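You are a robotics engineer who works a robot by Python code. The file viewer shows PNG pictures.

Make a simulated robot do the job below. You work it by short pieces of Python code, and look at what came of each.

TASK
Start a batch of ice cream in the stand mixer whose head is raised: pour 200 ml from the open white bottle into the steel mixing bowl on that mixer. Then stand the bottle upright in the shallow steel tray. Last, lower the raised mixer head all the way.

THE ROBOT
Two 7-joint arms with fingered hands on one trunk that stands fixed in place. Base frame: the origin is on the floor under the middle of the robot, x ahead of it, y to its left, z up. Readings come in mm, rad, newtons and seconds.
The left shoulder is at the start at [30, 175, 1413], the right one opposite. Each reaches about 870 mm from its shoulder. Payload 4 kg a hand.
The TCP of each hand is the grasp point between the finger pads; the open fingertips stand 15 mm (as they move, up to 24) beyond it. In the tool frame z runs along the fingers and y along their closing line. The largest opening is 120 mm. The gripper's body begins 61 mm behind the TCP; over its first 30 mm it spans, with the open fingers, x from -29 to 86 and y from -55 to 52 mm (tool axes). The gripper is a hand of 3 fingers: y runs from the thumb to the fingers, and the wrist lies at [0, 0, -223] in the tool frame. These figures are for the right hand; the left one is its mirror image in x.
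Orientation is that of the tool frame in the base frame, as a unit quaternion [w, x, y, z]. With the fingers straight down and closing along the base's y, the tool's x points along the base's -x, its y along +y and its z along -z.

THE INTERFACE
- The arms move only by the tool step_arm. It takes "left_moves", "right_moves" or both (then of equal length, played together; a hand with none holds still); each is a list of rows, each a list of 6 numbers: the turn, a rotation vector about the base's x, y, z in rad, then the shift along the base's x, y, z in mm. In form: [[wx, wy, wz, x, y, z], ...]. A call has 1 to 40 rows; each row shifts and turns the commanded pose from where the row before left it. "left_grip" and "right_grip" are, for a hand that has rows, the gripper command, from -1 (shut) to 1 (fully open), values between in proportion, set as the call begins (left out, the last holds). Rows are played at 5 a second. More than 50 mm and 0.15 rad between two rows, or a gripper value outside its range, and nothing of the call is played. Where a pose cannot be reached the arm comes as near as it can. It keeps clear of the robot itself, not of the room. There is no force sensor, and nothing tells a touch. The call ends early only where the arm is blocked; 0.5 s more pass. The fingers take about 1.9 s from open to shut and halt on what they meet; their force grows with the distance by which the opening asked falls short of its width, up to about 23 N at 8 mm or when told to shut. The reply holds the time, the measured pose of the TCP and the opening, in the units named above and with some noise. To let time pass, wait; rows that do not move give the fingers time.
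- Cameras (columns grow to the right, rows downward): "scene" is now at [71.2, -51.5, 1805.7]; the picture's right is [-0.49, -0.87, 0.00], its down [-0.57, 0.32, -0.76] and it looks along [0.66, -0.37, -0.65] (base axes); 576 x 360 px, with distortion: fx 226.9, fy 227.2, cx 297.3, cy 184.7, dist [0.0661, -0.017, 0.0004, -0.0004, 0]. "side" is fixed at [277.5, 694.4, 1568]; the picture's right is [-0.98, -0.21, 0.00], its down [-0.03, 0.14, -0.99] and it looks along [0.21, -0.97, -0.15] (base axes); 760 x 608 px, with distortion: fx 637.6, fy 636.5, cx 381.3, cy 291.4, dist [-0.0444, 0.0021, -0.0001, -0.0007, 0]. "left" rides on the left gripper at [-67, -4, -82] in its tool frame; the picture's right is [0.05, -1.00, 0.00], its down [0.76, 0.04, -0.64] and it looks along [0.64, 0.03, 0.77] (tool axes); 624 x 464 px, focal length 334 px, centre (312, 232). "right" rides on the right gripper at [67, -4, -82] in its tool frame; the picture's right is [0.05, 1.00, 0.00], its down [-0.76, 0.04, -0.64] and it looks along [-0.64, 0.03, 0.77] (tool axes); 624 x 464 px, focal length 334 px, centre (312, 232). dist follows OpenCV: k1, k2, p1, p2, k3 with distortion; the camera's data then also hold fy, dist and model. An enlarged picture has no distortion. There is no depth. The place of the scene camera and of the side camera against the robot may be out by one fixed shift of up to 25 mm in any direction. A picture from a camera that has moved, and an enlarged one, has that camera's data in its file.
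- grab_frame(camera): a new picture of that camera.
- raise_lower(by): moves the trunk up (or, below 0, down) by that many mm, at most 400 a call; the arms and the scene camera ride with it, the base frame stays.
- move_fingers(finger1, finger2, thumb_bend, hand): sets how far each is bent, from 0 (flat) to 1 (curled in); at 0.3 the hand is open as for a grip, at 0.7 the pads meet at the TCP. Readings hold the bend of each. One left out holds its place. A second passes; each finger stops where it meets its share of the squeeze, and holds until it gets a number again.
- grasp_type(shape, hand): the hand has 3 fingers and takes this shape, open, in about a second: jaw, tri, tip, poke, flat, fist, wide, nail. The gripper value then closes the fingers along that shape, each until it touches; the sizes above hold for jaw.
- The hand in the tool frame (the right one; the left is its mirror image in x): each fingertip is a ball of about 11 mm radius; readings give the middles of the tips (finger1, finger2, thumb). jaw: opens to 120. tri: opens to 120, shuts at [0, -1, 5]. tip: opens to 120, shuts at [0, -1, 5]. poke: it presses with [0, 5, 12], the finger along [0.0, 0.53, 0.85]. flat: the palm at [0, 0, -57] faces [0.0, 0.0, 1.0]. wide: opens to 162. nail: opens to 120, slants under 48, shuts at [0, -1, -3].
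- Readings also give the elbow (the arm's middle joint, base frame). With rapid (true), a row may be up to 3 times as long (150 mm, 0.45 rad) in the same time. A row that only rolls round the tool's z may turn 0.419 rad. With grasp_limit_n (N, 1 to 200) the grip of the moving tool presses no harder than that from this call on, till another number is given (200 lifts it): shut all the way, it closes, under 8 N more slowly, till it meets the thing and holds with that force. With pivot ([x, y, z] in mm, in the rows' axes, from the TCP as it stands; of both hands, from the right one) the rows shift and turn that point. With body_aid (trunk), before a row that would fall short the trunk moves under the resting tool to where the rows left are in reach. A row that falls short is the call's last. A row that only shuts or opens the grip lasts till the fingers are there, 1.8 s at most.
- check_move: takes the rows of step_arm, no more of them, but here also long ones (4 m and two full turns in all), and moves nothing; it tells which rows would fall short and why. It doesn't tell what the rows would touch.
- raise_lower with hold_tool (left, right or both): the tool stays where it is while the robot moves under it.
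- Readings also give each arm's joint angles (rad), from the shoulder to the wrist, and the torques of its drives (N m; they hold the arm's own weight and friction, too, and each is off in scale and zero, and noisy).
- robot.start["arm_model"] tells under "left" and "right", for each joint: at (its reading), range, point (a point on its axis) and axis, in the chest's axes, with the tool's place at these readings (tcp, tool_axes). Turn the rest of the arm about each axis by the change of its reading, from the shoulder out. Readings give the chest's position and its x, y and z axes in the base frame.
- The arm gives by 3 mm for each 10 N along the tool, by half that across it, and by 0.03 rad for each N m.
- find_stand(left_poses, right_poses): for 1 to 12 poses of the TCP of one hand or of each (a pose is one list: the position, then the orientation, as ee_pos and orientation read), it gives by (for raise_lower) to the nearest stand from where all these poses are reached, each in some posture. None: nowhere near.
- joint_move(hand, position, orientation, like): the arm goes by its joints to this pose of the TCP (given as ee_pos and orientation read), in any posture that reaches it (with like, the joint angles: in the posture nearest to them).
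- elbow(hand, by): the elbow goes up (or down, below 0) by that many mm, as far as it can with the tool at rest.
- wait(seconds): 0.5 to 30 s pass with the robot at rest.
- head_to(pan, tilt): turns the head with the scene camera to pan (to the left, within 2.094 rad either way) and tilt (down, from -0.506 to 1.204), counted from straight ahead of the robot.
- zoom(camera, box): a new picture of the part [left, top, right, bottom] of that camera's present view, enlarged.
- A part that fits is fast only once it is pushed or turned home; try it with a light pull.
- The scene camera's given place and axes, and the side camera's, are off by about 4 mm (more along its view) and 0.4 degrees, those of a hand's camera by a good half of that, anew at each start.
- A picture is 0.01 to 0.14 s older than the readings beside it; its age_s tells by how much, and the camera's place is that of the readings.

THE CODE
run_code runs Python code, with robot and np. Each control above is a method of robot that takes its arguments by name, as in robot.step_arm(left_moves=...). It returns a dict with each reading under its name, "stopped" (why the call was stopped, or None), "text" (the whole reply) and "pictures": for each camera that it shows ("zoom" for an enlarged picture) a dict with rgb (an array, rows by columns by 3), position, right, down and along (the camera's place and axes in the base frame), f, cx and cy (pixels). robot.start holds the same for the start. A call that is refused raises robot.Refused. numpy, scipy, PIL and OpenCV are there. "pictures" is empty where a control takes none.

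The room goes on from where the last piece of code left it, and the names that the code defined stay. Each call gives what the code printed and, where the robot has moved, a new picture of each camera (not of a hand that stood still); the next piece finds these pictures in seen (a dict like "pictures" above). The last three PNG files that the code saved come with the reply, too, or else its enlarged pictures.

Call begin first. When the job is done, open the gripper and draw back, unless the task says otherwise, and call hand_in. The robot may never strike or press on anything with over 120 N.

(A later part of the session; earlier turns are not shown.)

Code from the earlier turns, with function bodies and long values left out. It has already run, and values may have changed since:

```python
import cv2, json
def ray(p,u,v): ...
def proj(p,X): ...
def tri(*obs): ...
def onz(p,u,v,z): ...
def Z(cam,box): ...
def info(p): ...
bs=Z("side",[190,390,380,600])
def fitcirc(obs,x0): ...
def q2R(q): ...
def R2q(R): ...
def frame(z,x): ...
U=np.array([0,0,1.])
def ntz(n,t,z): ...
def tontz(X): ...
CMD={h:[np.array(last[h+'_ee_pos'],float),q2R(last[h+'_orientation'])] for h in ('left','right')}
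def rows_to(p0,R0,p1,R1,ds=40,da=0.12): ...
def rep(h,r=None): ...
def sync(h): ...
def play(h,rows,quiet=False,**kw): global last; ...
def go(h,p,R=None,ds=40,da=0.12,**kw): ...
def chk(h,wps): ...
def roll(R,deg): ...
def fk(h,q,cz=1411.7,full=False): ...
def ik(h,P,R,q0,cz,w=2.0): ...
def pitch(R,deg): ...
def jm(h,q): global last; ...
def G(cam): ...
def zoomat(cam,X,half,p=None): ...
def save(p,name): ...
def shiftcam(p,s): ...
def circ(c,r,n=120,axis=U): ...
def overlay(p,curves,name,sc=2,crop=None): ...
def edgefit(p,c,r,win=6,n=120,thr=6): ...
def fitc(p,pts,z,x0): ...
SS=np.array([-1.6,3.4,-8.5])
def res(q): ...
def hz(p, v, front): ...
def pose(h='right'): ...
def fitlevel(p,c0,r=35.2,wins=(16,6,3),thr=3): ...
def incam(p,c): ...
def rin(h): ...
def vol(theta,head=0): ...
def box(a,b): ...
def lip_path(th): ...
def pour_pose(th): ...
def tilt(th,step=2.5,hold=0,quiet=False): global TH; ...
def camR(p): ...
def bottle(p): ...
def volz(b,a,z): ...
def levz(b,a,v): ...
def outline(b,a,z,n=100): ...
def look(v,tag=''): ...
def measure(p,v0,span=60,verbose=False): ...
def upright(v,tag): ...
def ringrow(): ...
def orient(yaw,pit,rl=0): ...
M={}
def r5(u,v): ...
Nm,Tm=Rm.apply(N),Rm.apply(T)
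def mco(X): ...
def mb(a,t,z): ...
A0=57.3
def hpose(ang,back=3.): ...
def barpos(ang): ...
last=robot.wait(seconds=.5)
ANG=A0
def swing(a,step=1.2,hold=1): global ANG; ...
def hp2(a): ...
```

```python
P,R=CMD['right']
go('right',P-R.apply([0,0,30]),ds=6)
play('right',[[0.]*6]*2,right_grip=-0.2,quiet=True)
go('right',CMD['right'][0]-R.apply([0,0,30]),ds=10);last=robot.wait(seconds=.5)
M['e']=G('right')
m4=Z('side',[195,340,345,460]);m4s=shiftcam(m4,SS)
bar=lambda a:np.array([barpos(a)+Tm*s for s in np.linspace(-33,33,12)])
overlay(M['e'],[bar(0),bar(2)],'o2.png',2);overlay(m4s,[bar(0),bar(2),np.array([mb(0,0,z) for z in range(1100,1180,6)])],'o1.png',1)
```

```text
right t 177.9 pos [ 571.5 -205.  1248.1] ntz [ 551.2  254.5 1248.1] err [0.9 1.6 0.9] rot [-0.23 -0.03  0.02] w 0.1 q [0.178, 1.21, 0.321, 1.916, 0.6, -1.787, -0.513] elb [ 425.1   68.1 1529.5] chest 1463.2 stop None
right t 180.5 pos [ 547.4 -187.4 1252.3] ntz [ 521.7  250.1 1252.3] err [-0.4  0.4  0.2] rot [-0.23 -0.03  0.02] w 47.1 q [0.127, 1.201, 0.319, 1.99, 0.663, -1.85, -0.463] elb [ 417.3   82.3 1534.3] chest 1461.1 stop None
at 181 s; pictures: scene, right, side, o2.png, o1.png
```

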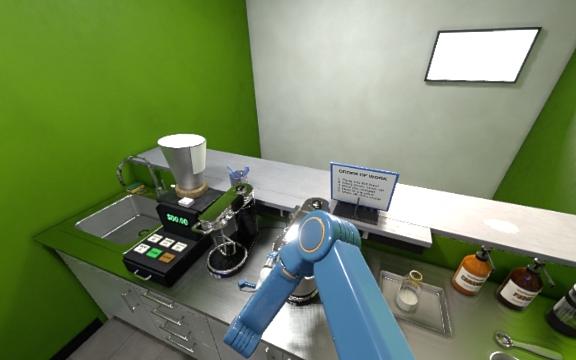

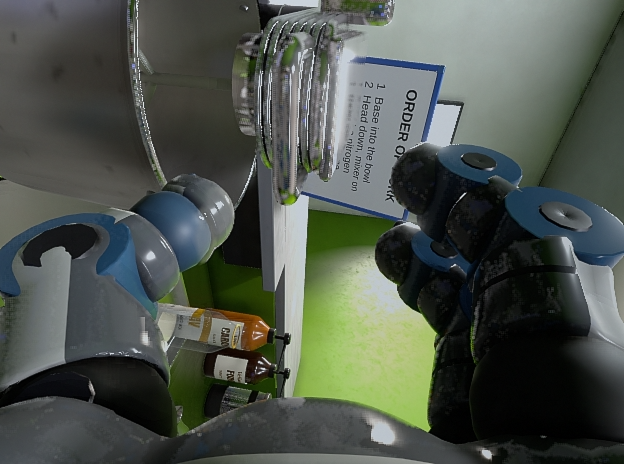

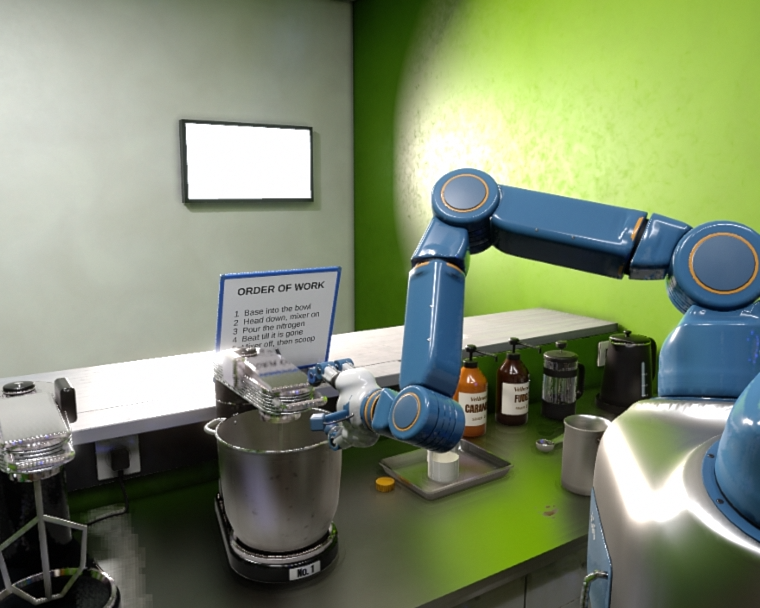

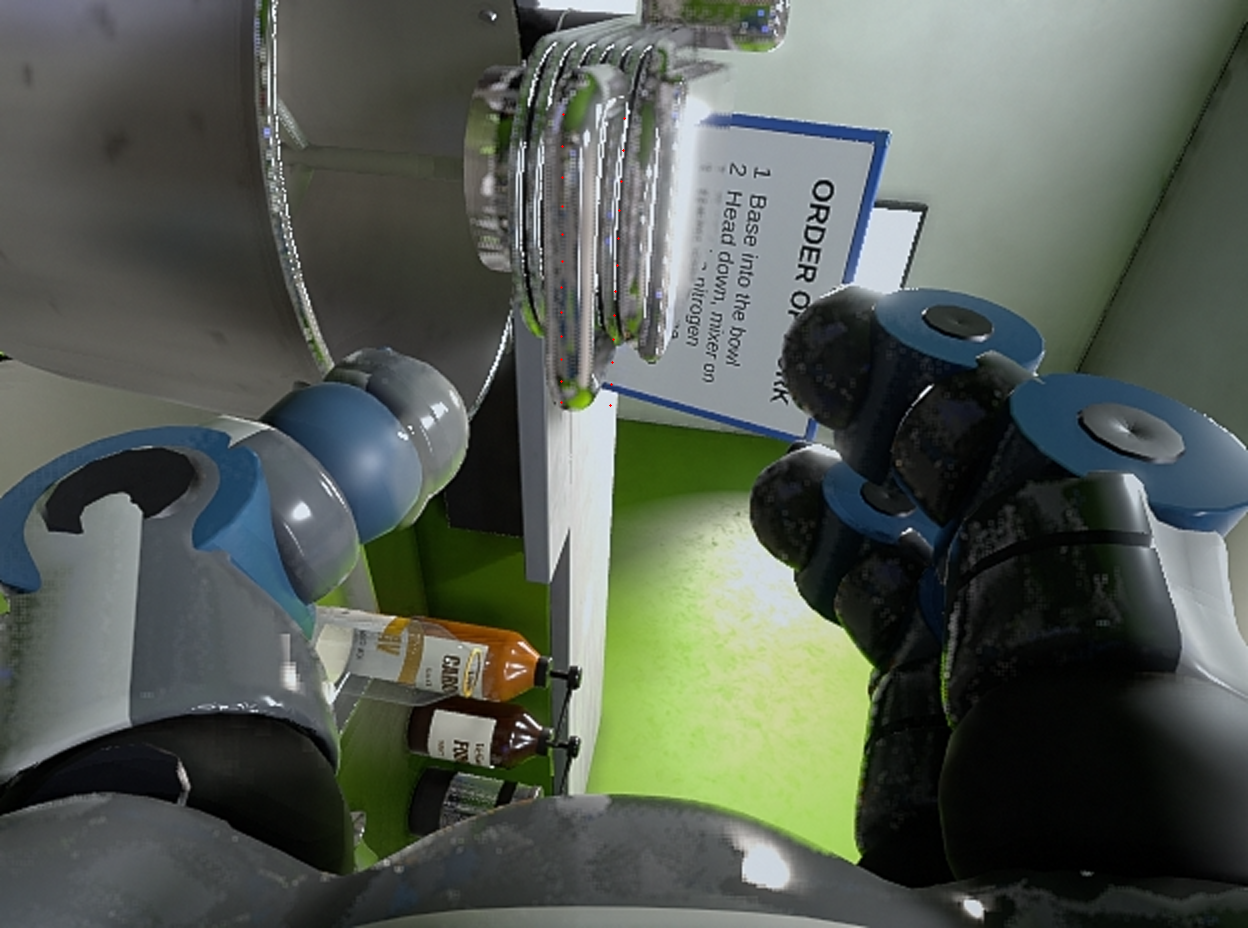

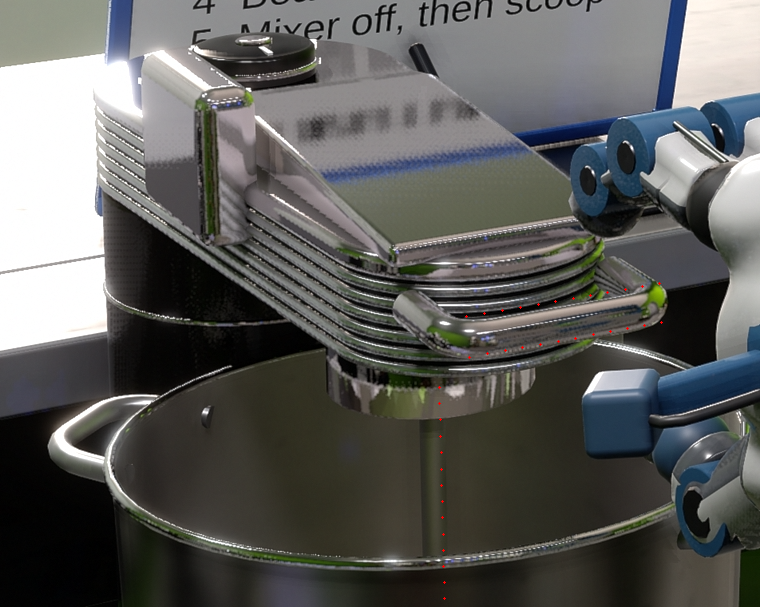

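```python
def shift_of(a,b,roi):
    x0,y0,x1,y1=roi
    A=cv2.cvtColor(a['rgb'].astype(np.uint8),cv2.COLOR_RGB2GRAY).astype(np.float32)[y0:y1,x0:x1];Bq=cv2.cvtColor(b['rgb'].astype(np.uint8),cv2.COLOR_RGB2GRAY).astype(np.float32)[y0:y1,x0:x1]
    W=np.eye(2,3,dtype=np.float32)
    cc,W=cv2.findTransformECC(A,Bq,W,cv2.MOTION_TRANSLATION,(3,100,1e-5),None,5);return W[:,2].round(2),round(cc,3)
play('right',[[0.]*6]*2,right_grip=-0.5,quiet=True)
Rh=hpose(0)[1];bc_=mb(-112,1,1234.5)
go('right',bc_-Rh.apply([0,0,35]),Rh,ds=8,quiet=True)
go('right',bc_-Rh.apply([0,0,4]),Rh,ds=5);print(last['right_joint torques'],last['right_fingertips'])
P0=CMD['right'][0].copy()
for d in (7,10,13,16):
    go('right',P0-U*d,ds=2,quiet=True);last=robot.wait(seconds=.5)
    m5=Z('side',[195,340,345,460])
    print(d,'err',(pose()[0]-CMD['right'][0]).round(1),last['right_fingertips'],last['right_joint torques'],'head',shift_of(m4,m5,(250,200,400,345)),'bowl',shift_of(m4,m5,(40,385,200,530)))
save(m5,'o1.png')
```

```text
right t 185.4 pos [ 595.1 -227.4 1236.9] ntz [ 583.8  255.1 1236.9] err [ 1.3 -1.3  1.8] rot [-0.17 -0.07 -0.2 ] w 29.3 q [0.166, 1.225, 0.241, 1.822, 0.579, -1.705, -0.496] elb [ 423.2   74.1 1520.8] chest 1461.1 stop None
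[-5.71, -15.55, 3.31, -1.04, -0.63, -0.92, 0.01] [[15.1, 24.8, 4.5], [-14.7, 26.2, 5.0], [0.1, -27.4, 4.2]]
7 err [ 0.1 -0.2  0. ] [[15.1, 24.8, 4.5], [-14.7, 26.2, 5.0], [0.1, -27.4, 4.2]] [-5.67, -15.09, 3.25, -1.41, -0.56, -0.96, 0.0] head (array([ 0.23, -0.03], dtype=float32), 0.981) bowl (array([-0.13,  0.05], dtype=float32), 0.998)
10 err [-0.3  0.   1.3] [[15.1, 24.8, 4.5], [-14.7, 26.2, 5.0], [0.1, -27.4, 4.2]] [-5.78, -14.94, 3.46, -1.52, -0.54, -0.98, 0.03] head (array([ 0.22, -0.03], dtype=float32), 0.981) bowl (array([-0.12,  0.06], dtype=float32), 0.998)
13 err [ 2.1 -1.9  1.1] [[15.1, 24.8, 4.5], [-14.7, 26.2, 5.0], [0.1, -27.4, 4.2]] [-5.67, -15.18, 3.27, -1.38, -0.56, -0.95, 0.03] head (array([ 0., -0.], dtype=float32), 1.0) bowl (array([ 0.  , -0.01], dtype=float32), 0.998)
16 err [0.6 0.7 1.6] [[14.9, 27.0, 5.2], [-15.2, 27.0, 4.6], [0.1, -27.4, 4.2]] [-5.3, -13.54, 3.13, -0.88, -0.27, -0.51, 0.02] head (array([-0.01, -0.  ], dtype=float32), 0.999) bowl (array([ 0.01, -0.01], dtype=float32), 0.998)
at 191 s; pictures: scene, right, side, o1.png
```

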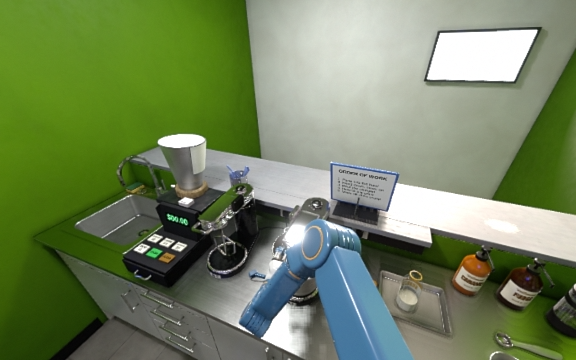

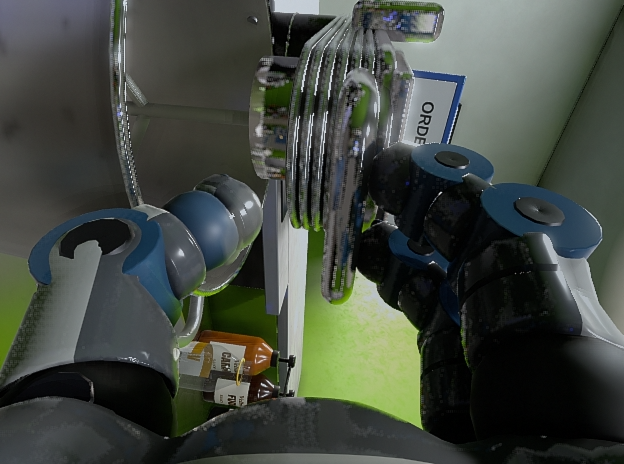

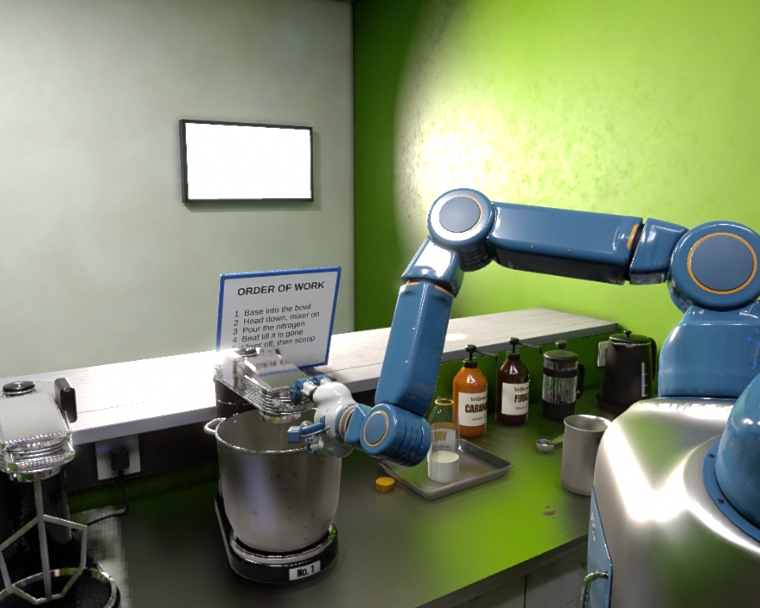

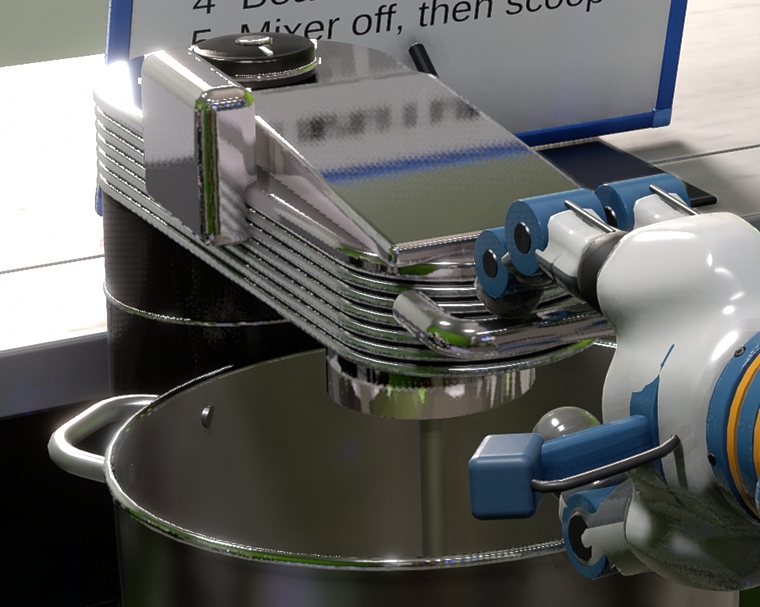

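```python
b0=last['right_bend'];print(b0)
for db in (0.025,0.05):
    last=robot.move_fingers(finger1=b0[0]+db,finger2=b0[1]+db,hand='right')
    m5=Z('side',[195,340,345,460])
    print(db,last['right_bend'],'err',(pose()[0]-CMD['right'][0]).round(1),last['right_fingertips'],last['right_joint torques'],'head',shift_of(m4,m5,(250,200,400,345)),'bowl',shift_of(m4,m5,(40,385,200,530)))
save(m5,'o1.png')
```

```text
[0.59, 0.59, 0.61]
0.025 [0.62, 0.63, 0.61] err [ 2.4 -1.5  4. ] [[15.5, 22.2, 4.9], [-15.2, 21.7, 4.9], [0.1, -27.4, 4.2]] [-4.4, -9.83, 2.85, 1.24, 0.55, 0.98, -0.03] head (array([-0.01, -0.  ], dtype=float32), 1.0) bowl (array([ 0.  , -0.01], dtype=float32), 0.998)
0.05 [0.61, 0.61, 0.61] err [1.4 0.1 4.6] [[15.8, 23.1, 6.1], [-15.3, 23.0, 5.3], [0.1, -27.4, 4.2]] [-4.5, -10.89, 2.61, 0.23, 0.23, 0.44, 0.05] head (array([-0.01,  0.  ], dtype=float32), 1.0) bowl (array([ 0.  , -0.01], dtype=float32), 0.998)
at 193 s; pictures: scene, right, side, o1.png
```

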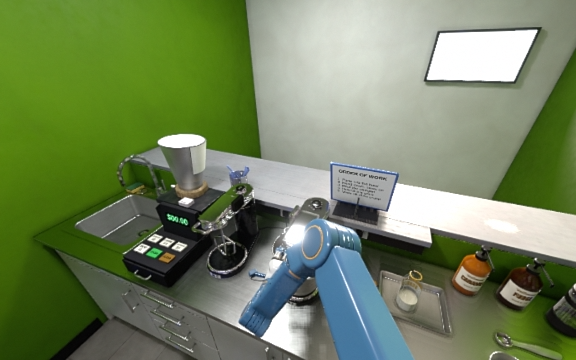

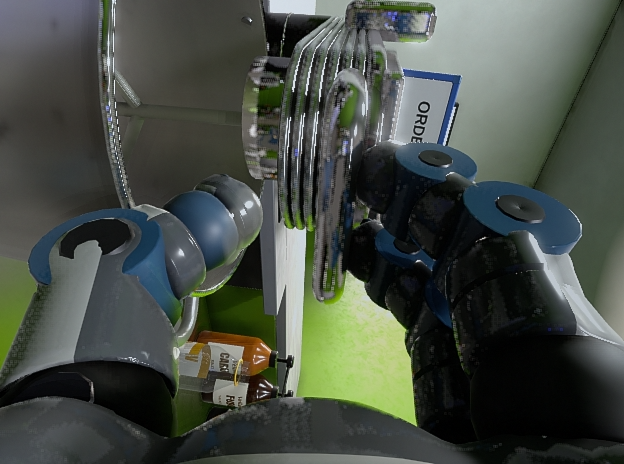

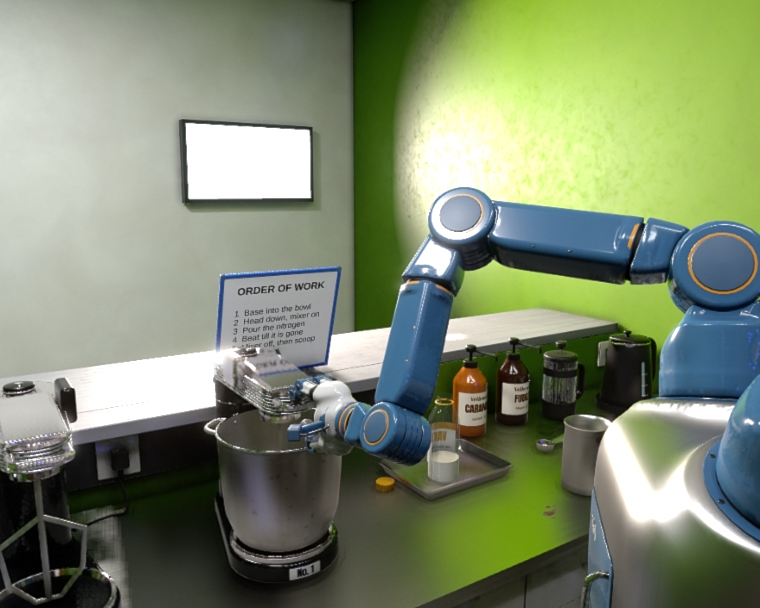

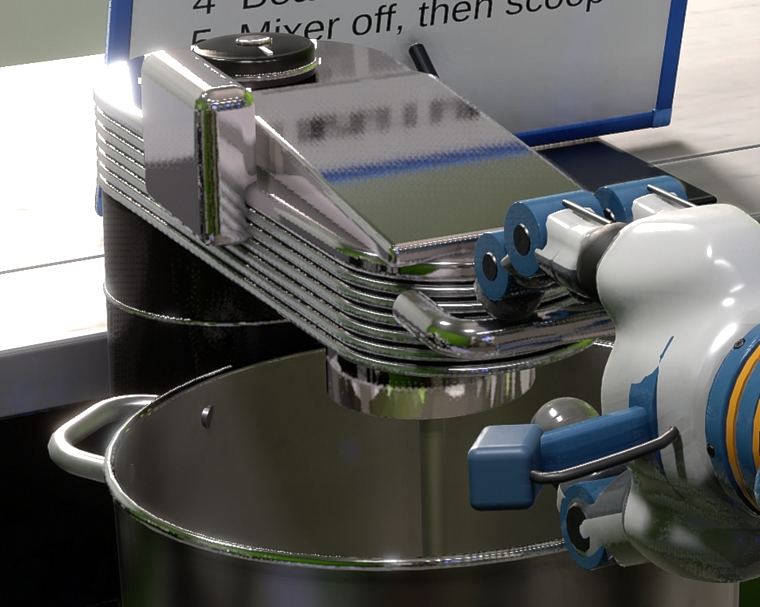

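```python
go('right',P0,ds=4,quiet=True)
play('right',[[0.]*6]*2,right_grip=-0.25,quiet=True)
go('right',P0-Rh.apply([0,0,55])+U*5,ds=8)
chk('right',[(ntz(540,170,1340),orient(10,20,-70)),(ntz(580,20,1380),orient(25,15,-20))])
go('right',ntz(540,170,1340),orient(10,20,-70),ds=20,da=.08)
go('right',ntz(580,20,1380),orient(25,15,-20),ds=25,da=.08)
play('right',[[0.]*6]*3,right_grip=1)
last=robot.wait(seconds=2)
m5=Z('side',[195,340,345,460]);print('head',shift_of(m4,m5,(250,200,400,345)))
f1=Z('side',[180,330,520,602]);save(f1,'f1.png')
b_end=Z('side',[190,390,380,600]);print('mixer base vs start',shift_of(bs,b_end,(200,400,540,570)))
g=G('scene');f2=zoomat('scene',ntz(730,60,1000),75,g);save(f2,'f2.png')
f3=zoomat('scene',ntz(880,240,1260),22,g);save(f3,'f3.png')
```

```text
right t 197.1 pos [ 552.1 -192.1 1248.6] ntz [ 528.4  250.1 1248.6] err [ 0.2 -0.7  1. ] rot [-0.21 -0.19 -0.17] w 44.3 q [0.096, 1.215, 0.262, 1.96, 0.668, -1.834, -0.428] elb [ 410.    87.7 1534.4] chest 1463.2 stop None
right hand would fall short: row 2 (row 2: joint 4 at its end (1 is at the shoulder); short by 70.0 mm and 0.367 rad; the last pose is in reach with the trunk moved by -100.0 mm; with body_aid the robot looks for a place from which the rows are in reach)
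right fingertips at the last pose, as now bent (base frame): [[431.0, -421.0, 1404.0], [420.0, -428.0, 1377.0], [439.0, -362.0, 1368.0]]
right t 199.1 pos [ 505.4 -256.9 1340.9] ntz [ 540.5  171.1 1340.9] err [1.2 0.5 0.9] rot [-0.27 -0.18  0.02] w 44.4 q [0.333, 0.703, 0.436, 2.37, 0.691, -1.525, -0.23] elb [ 408.7  -41.2 1660.4] chest 1463.0 stop None
right t 201.0 pos [ 463.6 -333.6 1363.4] ntz [ 564.5   87.1 1363.4] err [ 36.   58.8 -16.6] rot [-17.58  11.31   0.01] w 44.4 q [0.721, 0.447, 0.466, 2.56, 0.269, -1.288, 0.29] elb [ 380.6 -143.2 1698.8] chest 1463.0 stop None
right t 202.5 pos [ 463.4 -333.6 1363.3] ntz [ 564.3   87.  1363.3] err [ 35.8  58.8 -16.7] rot [-17.7   11.25  -0.05] w 119.3 q [0.721, 0.449, 0.466, 2.56, 0.269, -1.29, 0.288] elb [ 380.6 -143.2 1698.8] chest 1462.7 stop None
head (array([-0.01, -0.  ], dtype=float32), 0.999)
mixer base vs start (array([-0.01,  0.02], dtype=float32), 1.0)
at 205 s; pictures: scene, right, side, f1.png, f2.png, f3.png
```

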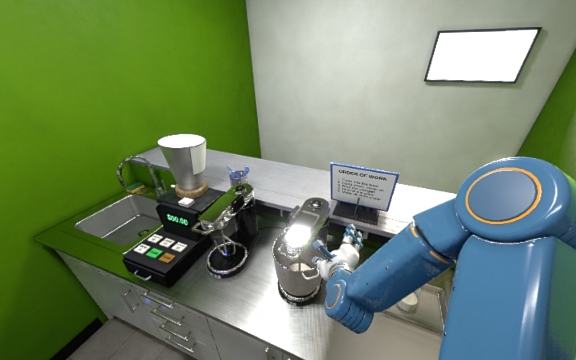

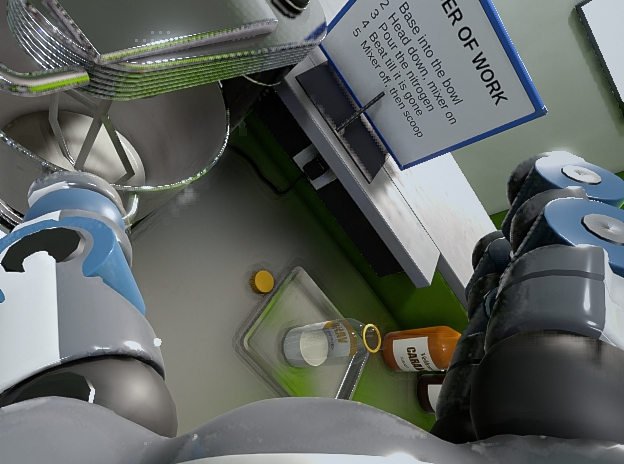

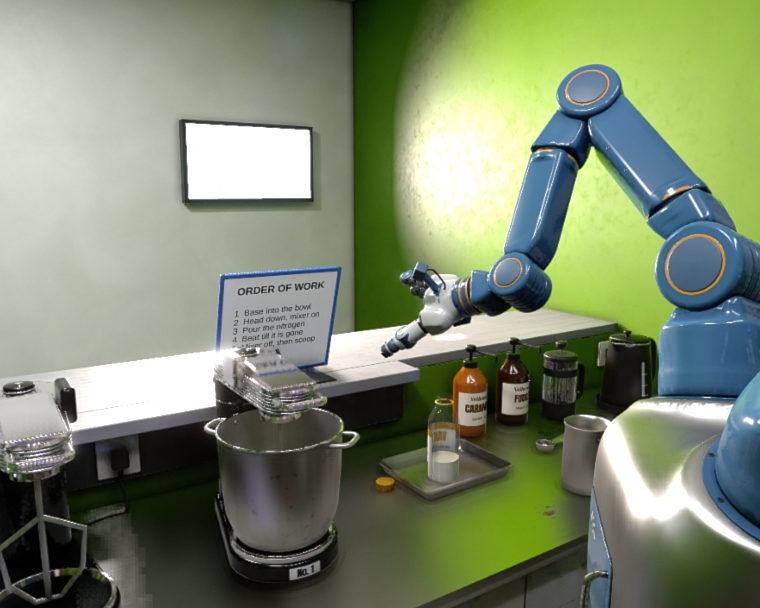

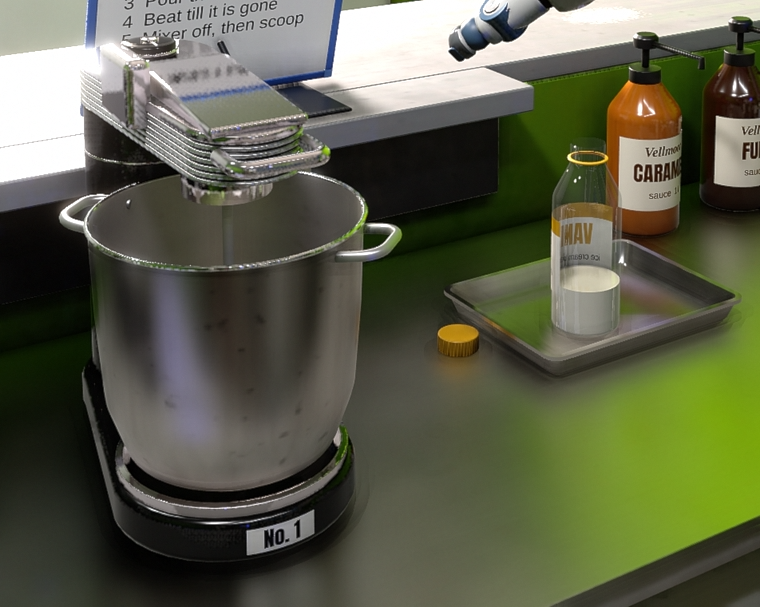

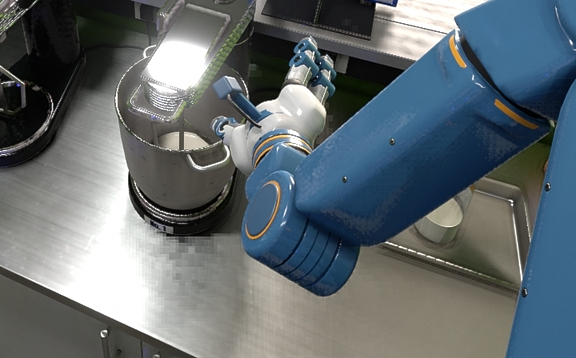

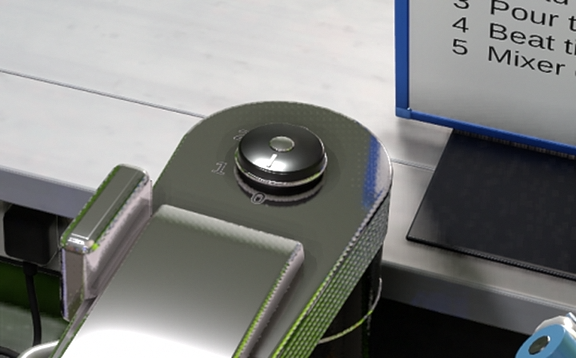

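```python
sync('right')
tgt=(ntz(590,-30,1460),orient(10,50,-40))
P,R=CMD['right'];rows=rows_to(P,R,*tgt,20,.07)
t=robot.check_move(right_moves=rows)['text'];print(t)
if 'every row is in reach' in t: play('right',rows)
last=robot.wait(seconds=1)
g=G('scene');save(zoomat('scene',ntz(730,60,1000),75,g),'f2.png')
```

```text
every row is in reach
right fingertips at the last pose, as now bent (base frame): [[413.0, -498.0, 1493.0], [388.0, -505.0, 1479.0], [403.0, -371.0, 1429.0]]
right t 206.8 pos [ 399.  -435.4 1461.3] ntz [ 589.8  -30.7 1461.3] err [-0.7 -0.4  1.3] rot [ 0.22 -0.07  0.57] w 119.3 q [0.826, -0.159, 0.365, 2.213, 2.189, -0.325, -1.421] elb [ 205.9 -170.8 1783.7] chest 1462.7 stop None
at 208 s; pictures: scene, right, side, f2.png
```

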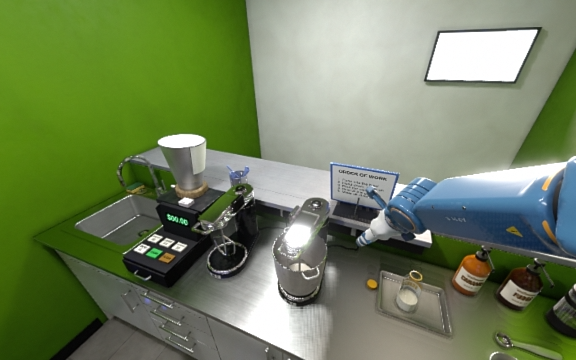

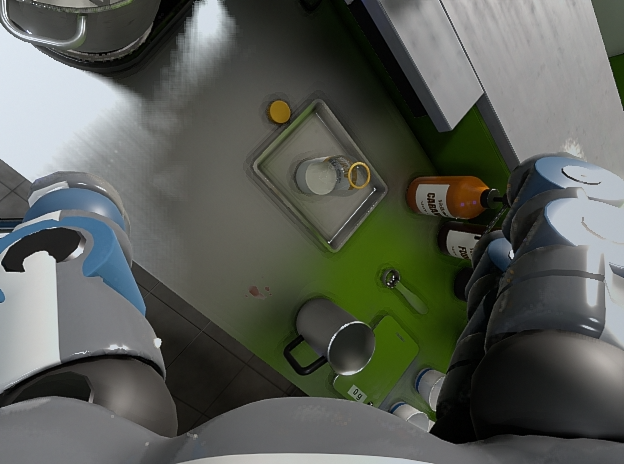

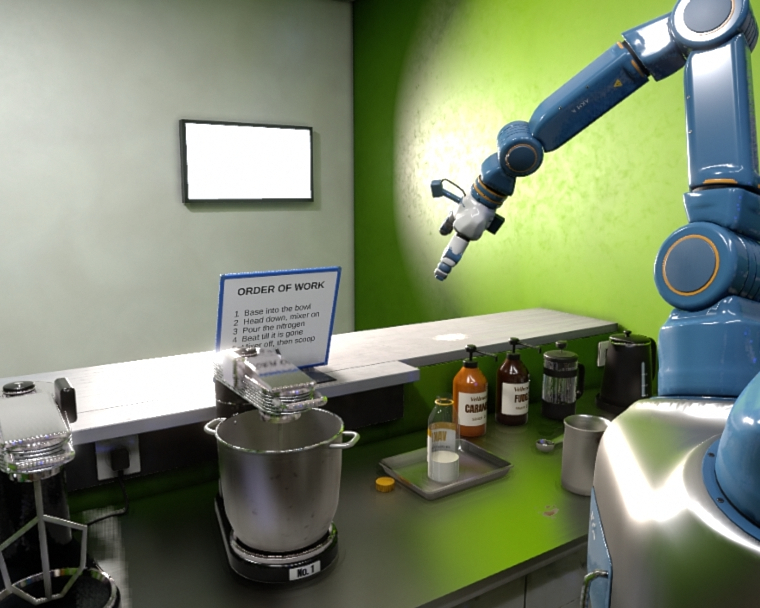

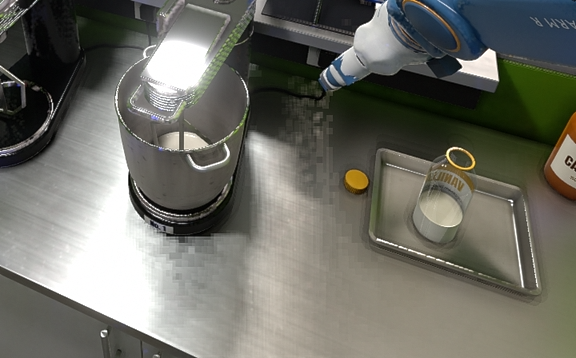

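Request:
hand_in()

```text
Handed in.
```

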